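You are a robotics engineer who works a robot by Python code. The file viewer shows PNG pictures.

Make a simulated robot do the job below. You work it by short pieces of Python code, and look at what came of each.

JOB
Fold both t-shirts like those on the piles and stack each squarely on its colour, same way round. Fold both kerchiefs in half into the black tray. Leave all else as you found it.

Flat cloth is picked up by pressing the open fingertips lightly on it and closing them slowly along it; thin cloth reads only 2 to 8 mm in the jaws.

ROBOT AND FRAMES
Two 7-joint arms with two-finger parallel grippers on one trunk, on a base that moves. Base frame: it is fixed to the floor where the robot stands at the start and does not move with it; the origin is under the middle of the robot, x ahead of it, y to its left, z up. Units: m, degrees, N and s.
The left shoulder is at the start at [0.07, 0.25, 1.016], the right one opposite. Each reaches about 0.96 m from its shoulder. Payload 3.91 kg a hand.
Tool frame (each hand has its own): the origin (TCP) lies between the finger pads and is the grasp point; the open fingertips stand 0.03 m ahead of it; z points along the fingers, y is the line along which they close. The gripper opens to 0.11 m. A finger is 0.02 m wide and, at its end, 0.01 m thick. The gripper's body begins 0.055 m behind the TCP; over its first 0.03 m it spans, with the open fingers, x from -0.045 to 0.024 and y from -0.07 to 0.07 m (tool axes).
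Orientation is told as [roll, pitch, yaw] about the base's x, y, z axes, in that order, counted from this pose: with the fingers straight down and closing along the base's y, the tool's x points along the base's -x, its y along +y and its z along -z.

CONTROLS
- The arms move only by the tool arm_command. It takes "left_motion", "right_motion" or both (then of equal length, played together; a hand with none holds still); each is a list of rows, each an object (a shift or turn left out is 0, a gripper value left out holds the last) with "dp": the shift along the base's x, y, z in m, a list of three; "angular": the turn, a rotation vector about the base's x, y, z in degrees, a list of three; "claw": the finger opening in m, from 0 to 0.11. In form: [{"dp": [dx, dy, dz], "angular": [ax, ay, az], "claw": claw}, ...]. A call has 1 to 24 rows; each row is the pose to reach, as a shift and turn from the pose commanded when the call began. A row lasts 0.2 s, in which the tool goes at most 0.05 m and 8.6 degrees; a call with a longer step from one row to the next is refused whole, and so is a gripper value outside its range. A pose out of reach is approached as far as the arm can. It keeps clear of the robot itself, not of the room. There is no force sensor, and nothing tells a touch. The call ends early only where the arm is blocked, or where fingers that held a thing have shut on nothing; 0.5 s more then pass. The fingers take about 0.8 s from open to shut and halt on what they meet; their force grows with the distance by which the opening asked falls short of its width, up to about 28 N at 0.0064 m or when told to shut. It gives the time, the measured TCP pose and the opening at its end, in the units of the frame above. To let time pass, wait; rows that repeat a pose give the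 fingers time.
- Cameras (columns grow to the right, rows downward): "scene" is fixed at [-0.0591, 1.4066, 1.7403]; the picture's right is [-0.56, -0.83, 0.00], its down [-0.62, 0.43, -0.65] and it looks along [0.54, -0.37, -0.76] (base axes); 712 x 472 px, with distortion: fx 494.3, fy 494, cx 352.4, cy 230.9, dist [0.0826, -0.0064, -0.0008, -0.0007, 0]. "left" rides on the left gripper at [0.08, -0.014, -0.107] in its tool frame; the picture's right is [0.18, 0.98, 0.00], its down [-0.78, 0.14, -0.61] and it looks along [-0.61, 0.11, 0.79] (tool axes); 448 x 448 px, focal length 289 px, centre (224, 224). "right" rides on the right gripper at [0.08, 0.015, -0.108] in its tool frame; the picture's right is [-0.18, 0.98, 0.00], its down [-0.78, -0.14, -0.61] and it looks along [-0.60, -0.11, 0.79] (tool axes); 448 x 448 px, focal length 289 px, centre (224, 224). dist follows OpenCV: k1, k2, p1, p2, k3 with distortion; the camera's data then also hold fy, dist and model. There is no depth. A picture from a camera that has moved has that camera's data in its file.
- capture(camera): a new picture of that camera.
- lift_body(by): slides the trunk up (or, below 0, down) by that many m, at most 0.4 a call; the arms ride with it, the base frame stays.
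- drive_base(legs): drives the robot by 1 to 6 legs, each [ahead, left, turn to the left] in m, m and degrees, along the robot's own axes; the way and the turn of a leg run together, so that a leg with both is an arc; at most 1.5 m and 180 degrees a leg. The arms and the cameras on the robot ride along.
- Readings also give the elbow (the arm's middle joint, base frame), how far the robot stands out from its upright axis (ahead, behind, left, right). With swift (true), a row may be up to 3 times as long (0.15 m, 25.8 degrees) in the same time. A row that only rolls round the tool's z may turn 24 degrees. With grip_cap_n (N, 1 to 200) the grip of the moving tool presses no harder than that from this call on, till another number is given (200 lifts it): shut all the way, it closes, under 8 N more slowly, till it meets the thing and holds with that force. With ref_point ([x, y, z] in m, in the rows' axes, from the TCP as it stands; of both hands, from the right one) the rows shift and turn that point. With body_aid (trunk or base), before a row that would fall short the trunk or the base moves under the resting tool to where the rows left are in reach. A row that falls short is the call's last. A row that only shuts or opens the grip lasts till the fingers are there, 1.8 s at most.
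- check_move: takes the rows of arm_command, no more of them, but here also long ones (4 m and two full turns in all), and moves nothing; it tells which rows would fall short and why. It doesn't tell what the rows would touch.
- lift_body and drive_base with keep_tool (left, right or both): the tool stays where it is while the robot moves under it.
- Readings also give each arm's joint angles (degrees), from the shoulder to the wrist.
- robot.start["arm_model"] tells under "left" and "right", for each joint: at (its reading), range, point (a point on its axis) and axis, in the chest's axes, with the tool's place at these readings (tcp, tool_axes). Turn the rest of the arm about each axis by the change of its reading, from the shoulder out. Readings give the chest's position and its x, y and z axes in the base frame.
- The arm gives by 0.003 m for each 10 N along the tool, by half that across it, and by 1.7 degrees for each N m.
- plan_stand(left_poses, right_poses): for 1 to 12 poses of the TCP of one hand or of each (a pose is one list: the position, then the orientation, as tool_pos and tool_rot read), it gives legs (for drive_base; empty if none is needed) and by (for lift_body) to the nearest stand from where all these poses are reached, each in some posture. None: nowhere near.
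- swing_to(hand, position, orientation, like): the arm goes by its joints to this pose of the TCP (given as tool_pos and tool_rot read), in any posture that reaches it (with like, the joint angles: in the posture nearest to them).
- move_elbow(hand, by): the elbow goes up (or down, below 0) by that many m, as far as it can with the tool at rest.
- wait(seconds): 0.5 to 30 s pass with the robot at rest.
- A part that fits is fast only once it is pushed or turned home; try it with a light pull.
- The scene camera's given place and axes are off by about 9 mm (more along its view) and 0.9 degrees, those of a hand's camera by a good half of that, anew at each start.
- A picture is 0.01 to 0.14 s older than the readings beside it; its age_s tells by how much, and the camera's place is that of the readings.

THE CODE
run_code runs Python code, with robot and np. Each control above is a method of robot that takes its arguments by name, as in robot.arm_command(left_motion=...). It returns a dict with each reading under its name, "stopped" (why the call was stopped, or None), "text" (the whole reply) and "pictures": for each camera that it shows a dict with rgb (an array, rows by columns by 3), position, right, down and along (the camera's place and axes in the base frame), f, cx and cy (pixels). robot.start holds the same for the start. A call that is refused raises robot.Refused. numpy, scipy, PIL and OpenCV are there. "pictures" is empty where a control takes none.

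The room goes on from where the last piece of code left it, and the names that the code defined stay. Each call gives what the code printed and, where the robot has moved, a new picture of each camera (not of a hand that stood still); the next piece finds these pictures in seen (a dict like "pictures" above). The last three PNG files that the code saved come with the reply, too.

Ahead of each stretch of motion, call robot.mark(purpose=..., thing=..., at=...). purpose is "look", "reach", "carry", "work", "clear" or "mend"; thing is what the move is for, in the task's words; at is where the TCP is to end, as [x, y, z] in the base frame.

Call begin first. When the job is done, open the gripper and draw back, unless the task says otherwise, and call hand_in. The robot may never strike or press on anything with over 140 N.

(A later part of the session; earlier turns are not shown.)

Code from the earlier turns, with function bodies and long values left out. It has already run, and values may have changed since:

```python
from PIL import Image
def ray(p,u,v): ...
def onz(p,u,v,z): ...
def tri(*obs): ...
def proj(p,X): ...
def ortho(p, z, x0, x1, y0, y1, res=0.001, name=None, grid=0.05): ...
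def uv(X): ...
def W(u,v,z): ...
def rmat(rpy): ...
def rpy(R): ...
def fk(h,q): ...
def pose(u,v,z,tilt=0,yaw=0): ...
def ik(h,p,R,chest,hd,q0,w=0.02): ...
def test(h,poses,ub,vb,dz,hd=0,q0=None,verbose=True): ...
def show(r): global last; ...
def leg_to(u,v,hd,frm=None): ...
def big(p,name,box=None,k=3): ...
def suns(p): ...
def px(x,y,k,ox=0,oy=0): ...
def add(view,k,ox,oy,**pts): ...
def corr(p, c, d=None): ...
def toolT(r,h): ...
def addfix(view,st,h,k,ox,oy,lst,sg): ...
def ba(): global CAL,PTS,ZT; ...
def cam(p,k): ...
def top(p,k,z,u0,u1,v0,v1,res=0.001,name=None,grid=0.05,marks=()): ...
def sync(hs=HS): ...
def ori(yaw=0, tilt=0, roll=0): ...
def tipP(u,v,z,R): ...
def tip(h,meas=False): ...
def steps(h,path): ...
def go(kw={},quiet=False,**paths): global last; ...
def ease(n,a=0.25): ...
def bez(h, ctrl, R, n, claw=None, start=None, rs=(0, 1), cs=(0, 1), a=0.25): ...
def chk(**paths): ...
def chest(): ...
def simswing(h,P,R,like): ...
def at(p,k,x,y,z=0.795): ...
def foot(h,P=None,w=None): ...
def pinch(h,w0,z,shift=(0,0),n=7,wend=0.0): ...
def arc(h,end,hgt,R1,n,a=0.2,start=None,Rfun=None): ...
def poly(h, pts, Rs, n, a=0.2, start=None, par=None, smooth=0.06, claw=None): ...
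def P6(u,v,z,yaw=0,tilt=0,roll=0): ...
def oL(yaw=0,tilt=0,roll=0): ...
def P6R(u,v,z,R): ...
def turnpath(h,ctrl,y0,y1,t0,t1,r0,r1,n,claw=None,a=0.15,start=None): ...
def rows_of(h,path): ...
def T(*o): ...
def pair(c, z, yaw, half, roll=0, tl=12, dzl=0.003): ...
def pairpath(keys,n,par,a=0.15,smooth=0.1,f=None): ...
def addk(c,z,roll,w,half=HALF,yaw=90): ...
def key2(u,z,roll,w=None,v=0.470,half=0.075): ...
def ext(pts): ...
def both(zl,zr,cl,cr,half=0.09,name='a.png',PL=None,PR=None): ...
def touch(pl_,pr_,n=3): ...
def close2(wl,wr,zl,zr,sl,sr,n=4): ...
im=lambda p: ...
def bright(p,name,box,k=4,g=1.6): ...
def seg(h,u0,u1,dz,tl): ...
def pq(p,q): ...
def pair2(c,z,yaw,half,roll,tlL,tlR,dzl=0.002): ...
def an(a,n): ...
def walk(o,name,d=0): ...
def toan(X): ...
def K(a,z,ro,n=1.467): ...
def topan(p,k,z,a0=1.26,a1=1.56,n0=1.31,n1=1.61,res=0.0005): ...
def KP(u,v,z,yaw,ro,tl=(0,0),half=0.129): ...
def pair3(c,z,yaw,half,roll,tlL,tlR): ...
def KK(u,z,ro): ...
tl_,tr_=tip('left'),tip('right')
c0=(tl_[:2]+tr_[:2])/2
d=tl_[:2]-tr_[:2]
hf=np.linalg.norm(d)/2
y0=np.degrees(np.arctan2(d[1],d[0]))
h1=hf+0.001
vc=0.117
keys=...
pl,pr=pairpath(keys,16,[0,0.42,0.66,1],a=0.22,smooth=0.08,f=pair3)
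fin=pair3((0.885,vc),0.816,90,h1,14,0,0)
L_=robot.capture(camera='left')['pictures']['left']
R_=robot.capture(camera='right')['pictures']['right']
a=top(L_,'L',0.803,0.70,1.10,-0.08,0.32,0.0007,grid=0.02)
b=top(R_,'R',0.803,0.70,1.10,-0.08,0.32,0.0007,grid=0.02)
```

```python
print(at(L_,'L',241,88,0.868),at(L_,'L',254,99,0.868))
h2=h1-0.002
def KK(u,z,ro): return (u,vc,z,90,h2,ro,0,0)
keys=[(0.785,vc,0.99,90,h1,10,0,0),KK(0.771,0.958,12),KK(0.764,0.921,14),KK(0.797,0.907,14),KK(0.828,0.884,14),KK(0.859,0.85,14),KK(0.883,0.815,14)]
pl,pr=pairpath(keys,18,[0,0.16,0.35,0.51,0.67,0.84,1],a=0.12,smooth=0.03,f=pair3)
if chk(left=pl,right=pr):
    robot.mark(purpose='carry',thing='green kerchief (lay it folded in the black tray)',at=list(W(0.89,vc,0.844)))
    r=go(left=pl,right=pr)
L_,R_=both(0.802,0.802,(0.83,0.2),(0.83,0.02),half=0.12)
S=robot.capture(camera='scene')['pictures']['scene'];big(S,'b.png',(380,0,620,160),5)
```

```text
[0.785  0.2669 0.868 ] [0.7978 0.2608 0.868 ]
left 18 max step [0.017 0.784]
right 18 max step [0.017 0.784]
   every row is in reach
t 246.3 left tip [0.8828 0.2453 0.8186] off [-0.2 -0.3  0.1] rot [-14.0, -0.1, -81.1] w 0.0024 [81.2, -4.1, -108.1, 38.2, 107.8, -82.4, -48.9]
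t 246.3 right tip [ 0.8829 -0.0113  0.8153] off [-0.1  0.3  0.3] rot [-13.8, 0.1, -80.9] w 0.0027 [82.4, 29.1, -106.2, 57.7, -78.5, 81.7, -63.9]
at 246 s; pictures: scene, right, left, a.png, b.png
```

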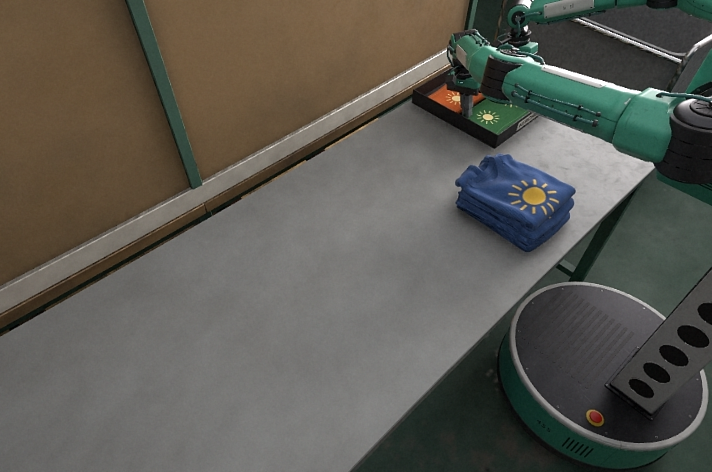

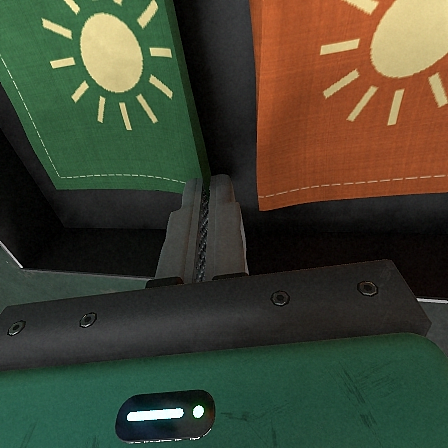

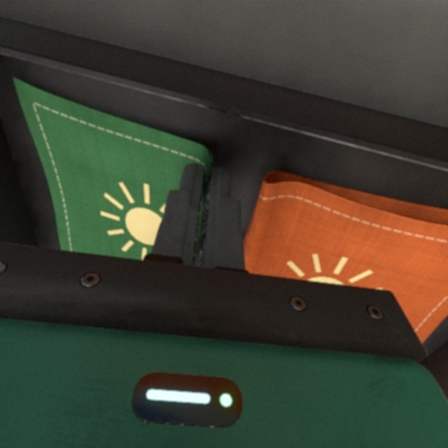

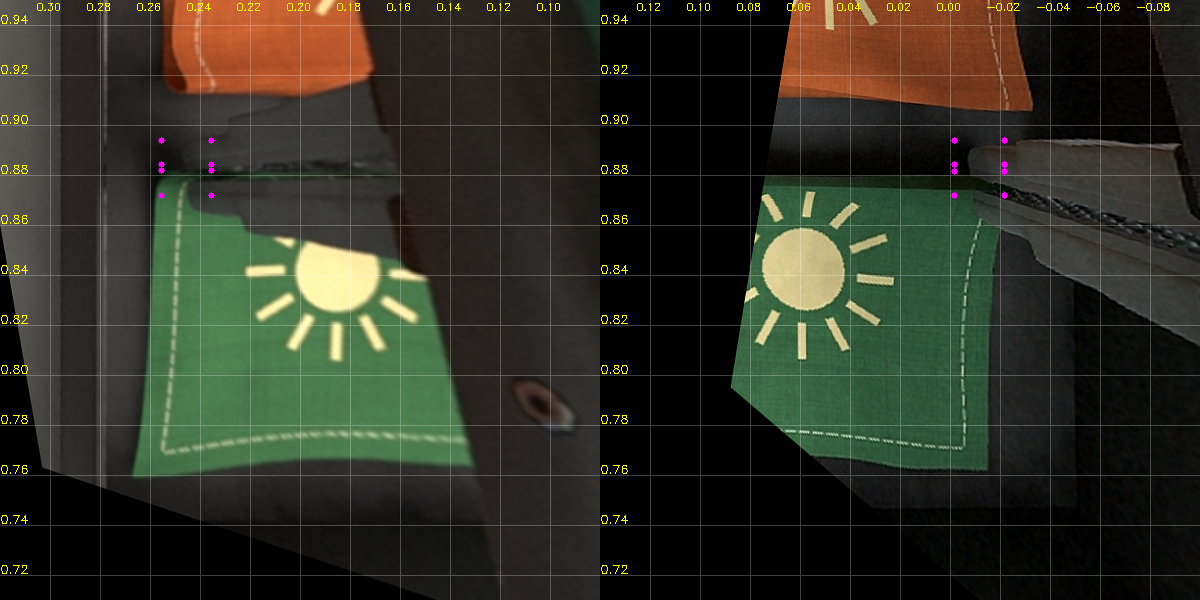

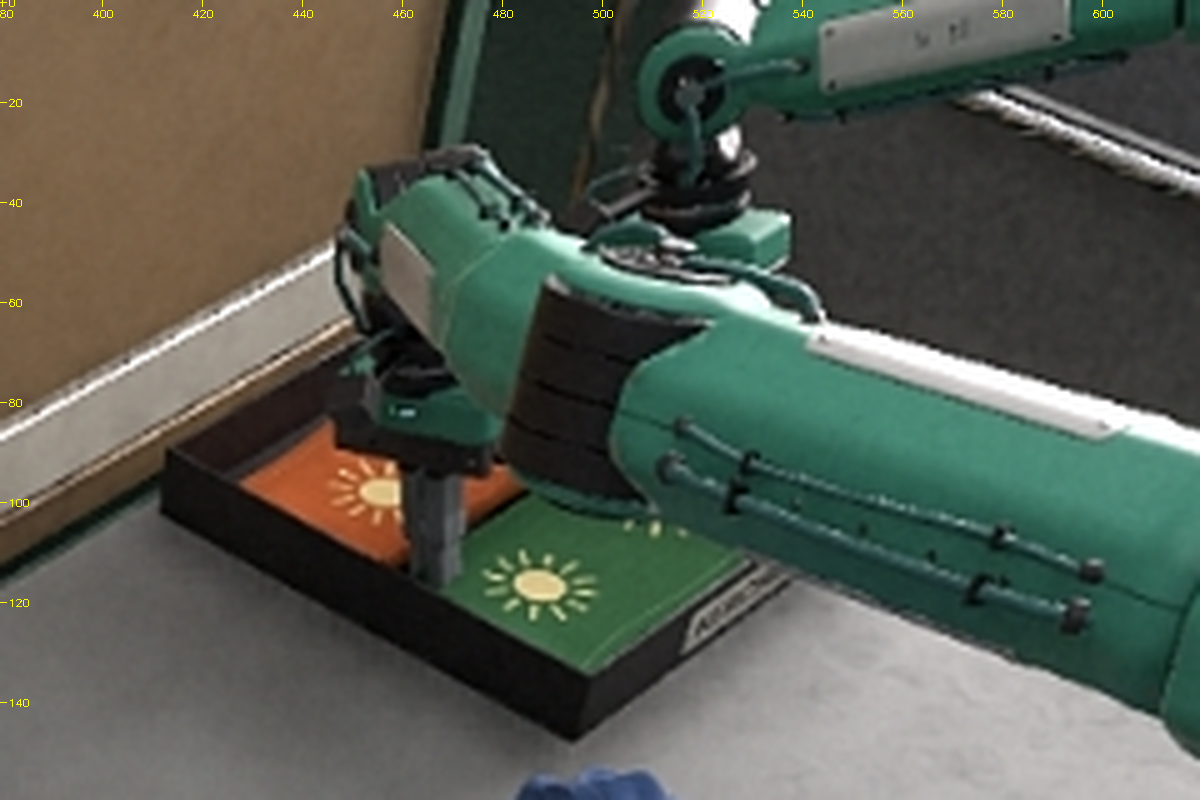

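```python
rel=[KK(0.884,0.817,14)+(0.016,),KK(0.887,0.824,14)+(0.028,),KK(0.893,0.837,14)+(0.038,),KK(0.898,0.858,12)+(0.045,)]
pl=[pair3(k[:2],*k[2:8])[0]+(k[8],) for k in rel];pr=[pair3(k[:2],*k[2:8])[1]+(k[8],) for k in rel]
ql=bez('left',[(0.90,0.245,0.98),(0.76,0.27,1.09)],oL(90,-12,-15),9,start=pl[-1][:2],claw=(0.045,0.08))
qr=bez('right',[(0.90,-0.011,0.98),(0.76,0.03,1.09)],oL(90,0,-15),9,start=pr[-1][:2],claw=(0.045,0.08))
if chk(left=pl+ql,right=pr+qr):
    robot.mark(purpose='clear',thing='green kerchief',at=list(W(0.752,0.15,1.12)))
    r=go(left=pl+ql,right=pr+qr)
L_=robot.capture(camera='left')['pictures']['left'];R_=robot.capture(camera='right')['pictures']['right'];S=robot.capture(camera='scene')['pictures']['scene']
a=top(L_,'L',0.803,0.70,1.10,-0.08,0.32,0.0007,grid=0.04);b=top(R_,'R',0.803,0.70,1.10,-0.08,0.32,0.0007,grid=0.04)
Image.fromarray(np.hstack([a,b])).save('c.png');big(S,'b.png',(380,20,620,270),4)
```

```text
left 13 max step [0.042 4.371]
right 13 max step [0.043 4.   ]
   every row is in reach
t 249.3 left tip [0.7596 0.2708 1.0906] off [-0.4  0.8  0.6] rot [15.1, -11.8, -81.0] w 0.0799 [113.7, 24.5, -104.6, 107.9, 95.2, -66.0, -4.5]
t 249.3 right tip [0.7598 0.0297 1.0904] off [-0.2 -0.3  0.4] rot [15.0, -0.1, -80.8] w 0.0796 [110.8, 52.7, -101.3, 115.5, -89.9, 82.3, -28.6]
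at 249 s; pictures: scene, right, left, c.png, b.png
```

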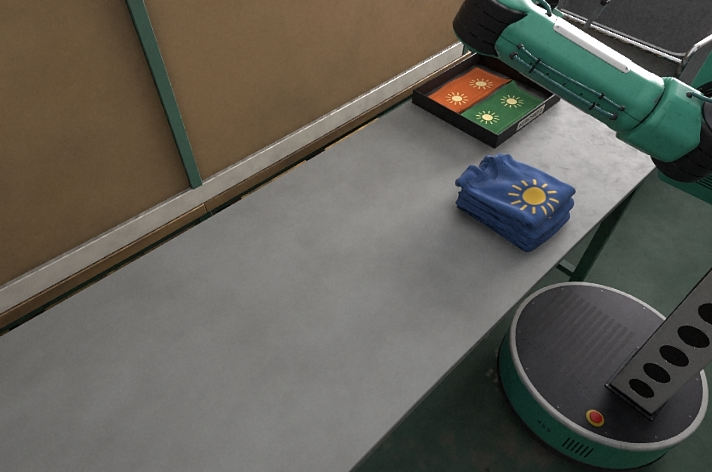

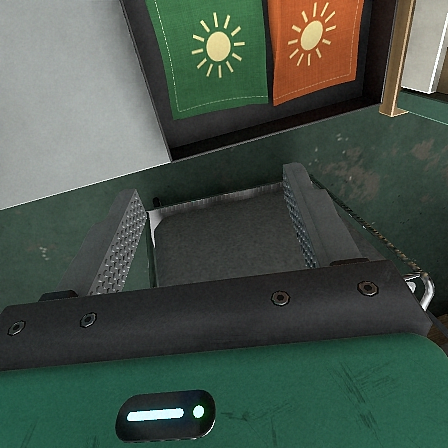

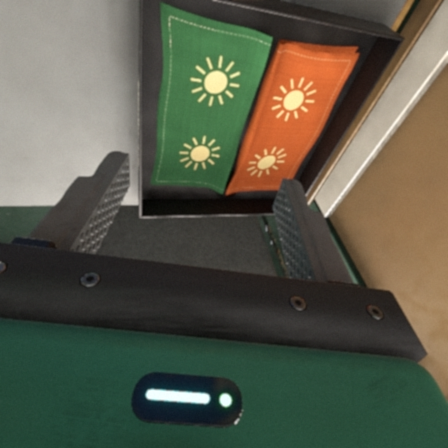

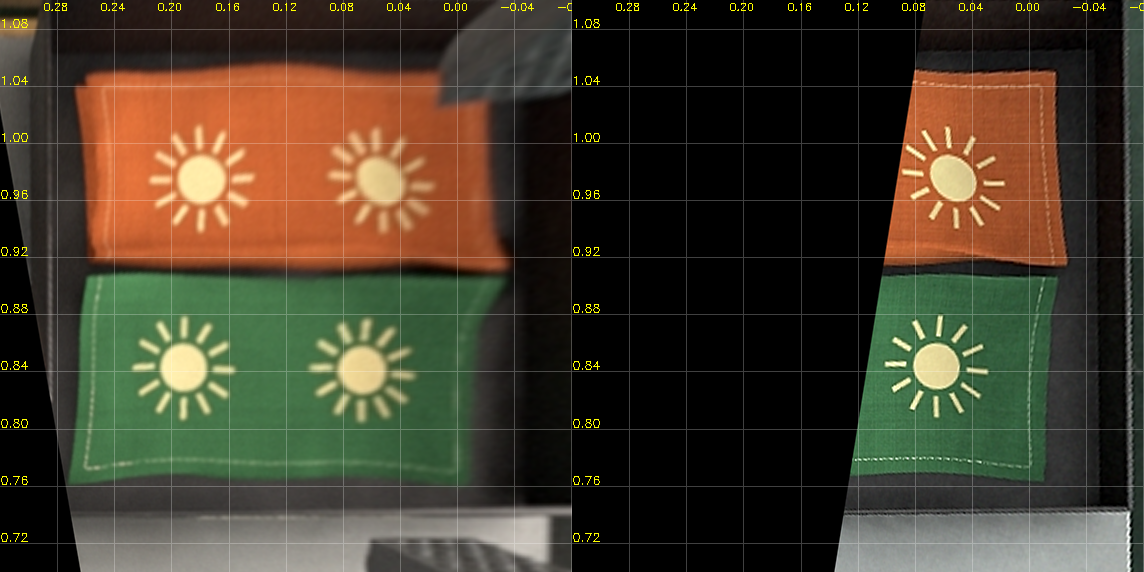

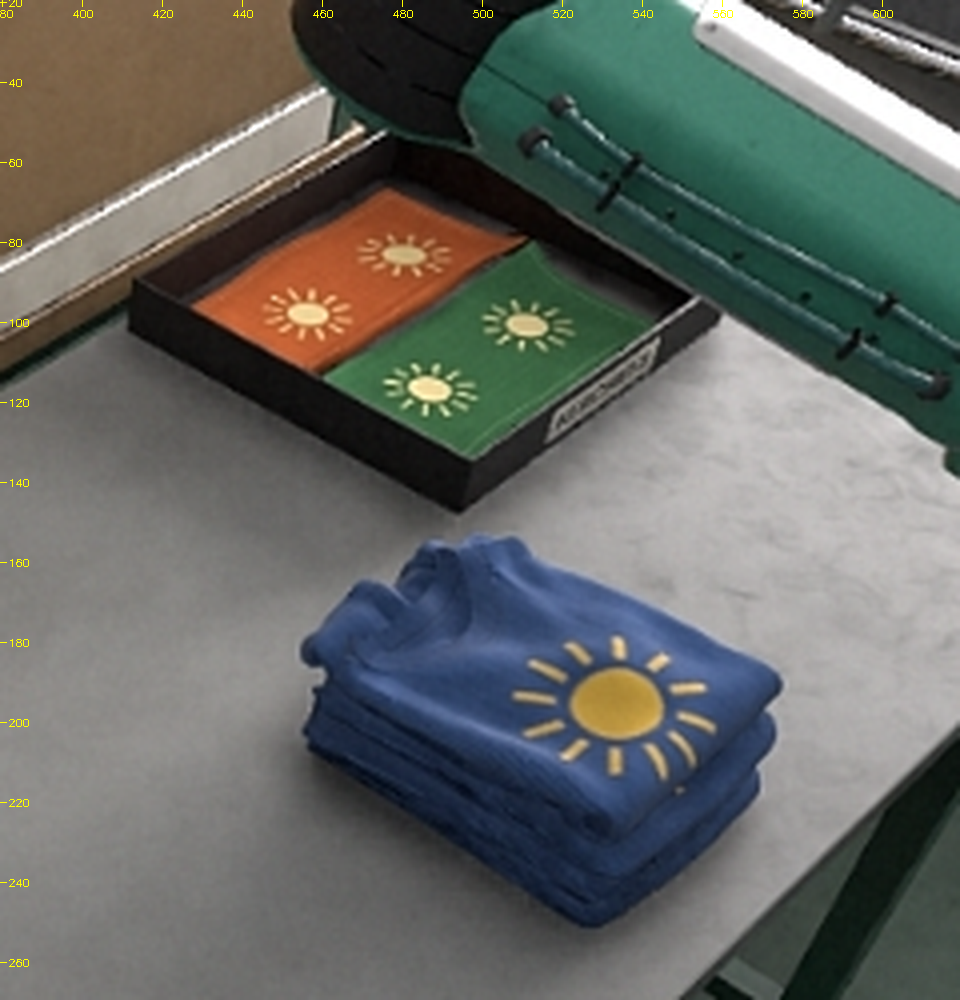

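Request:
hand_in()

```text
Handed in.
```

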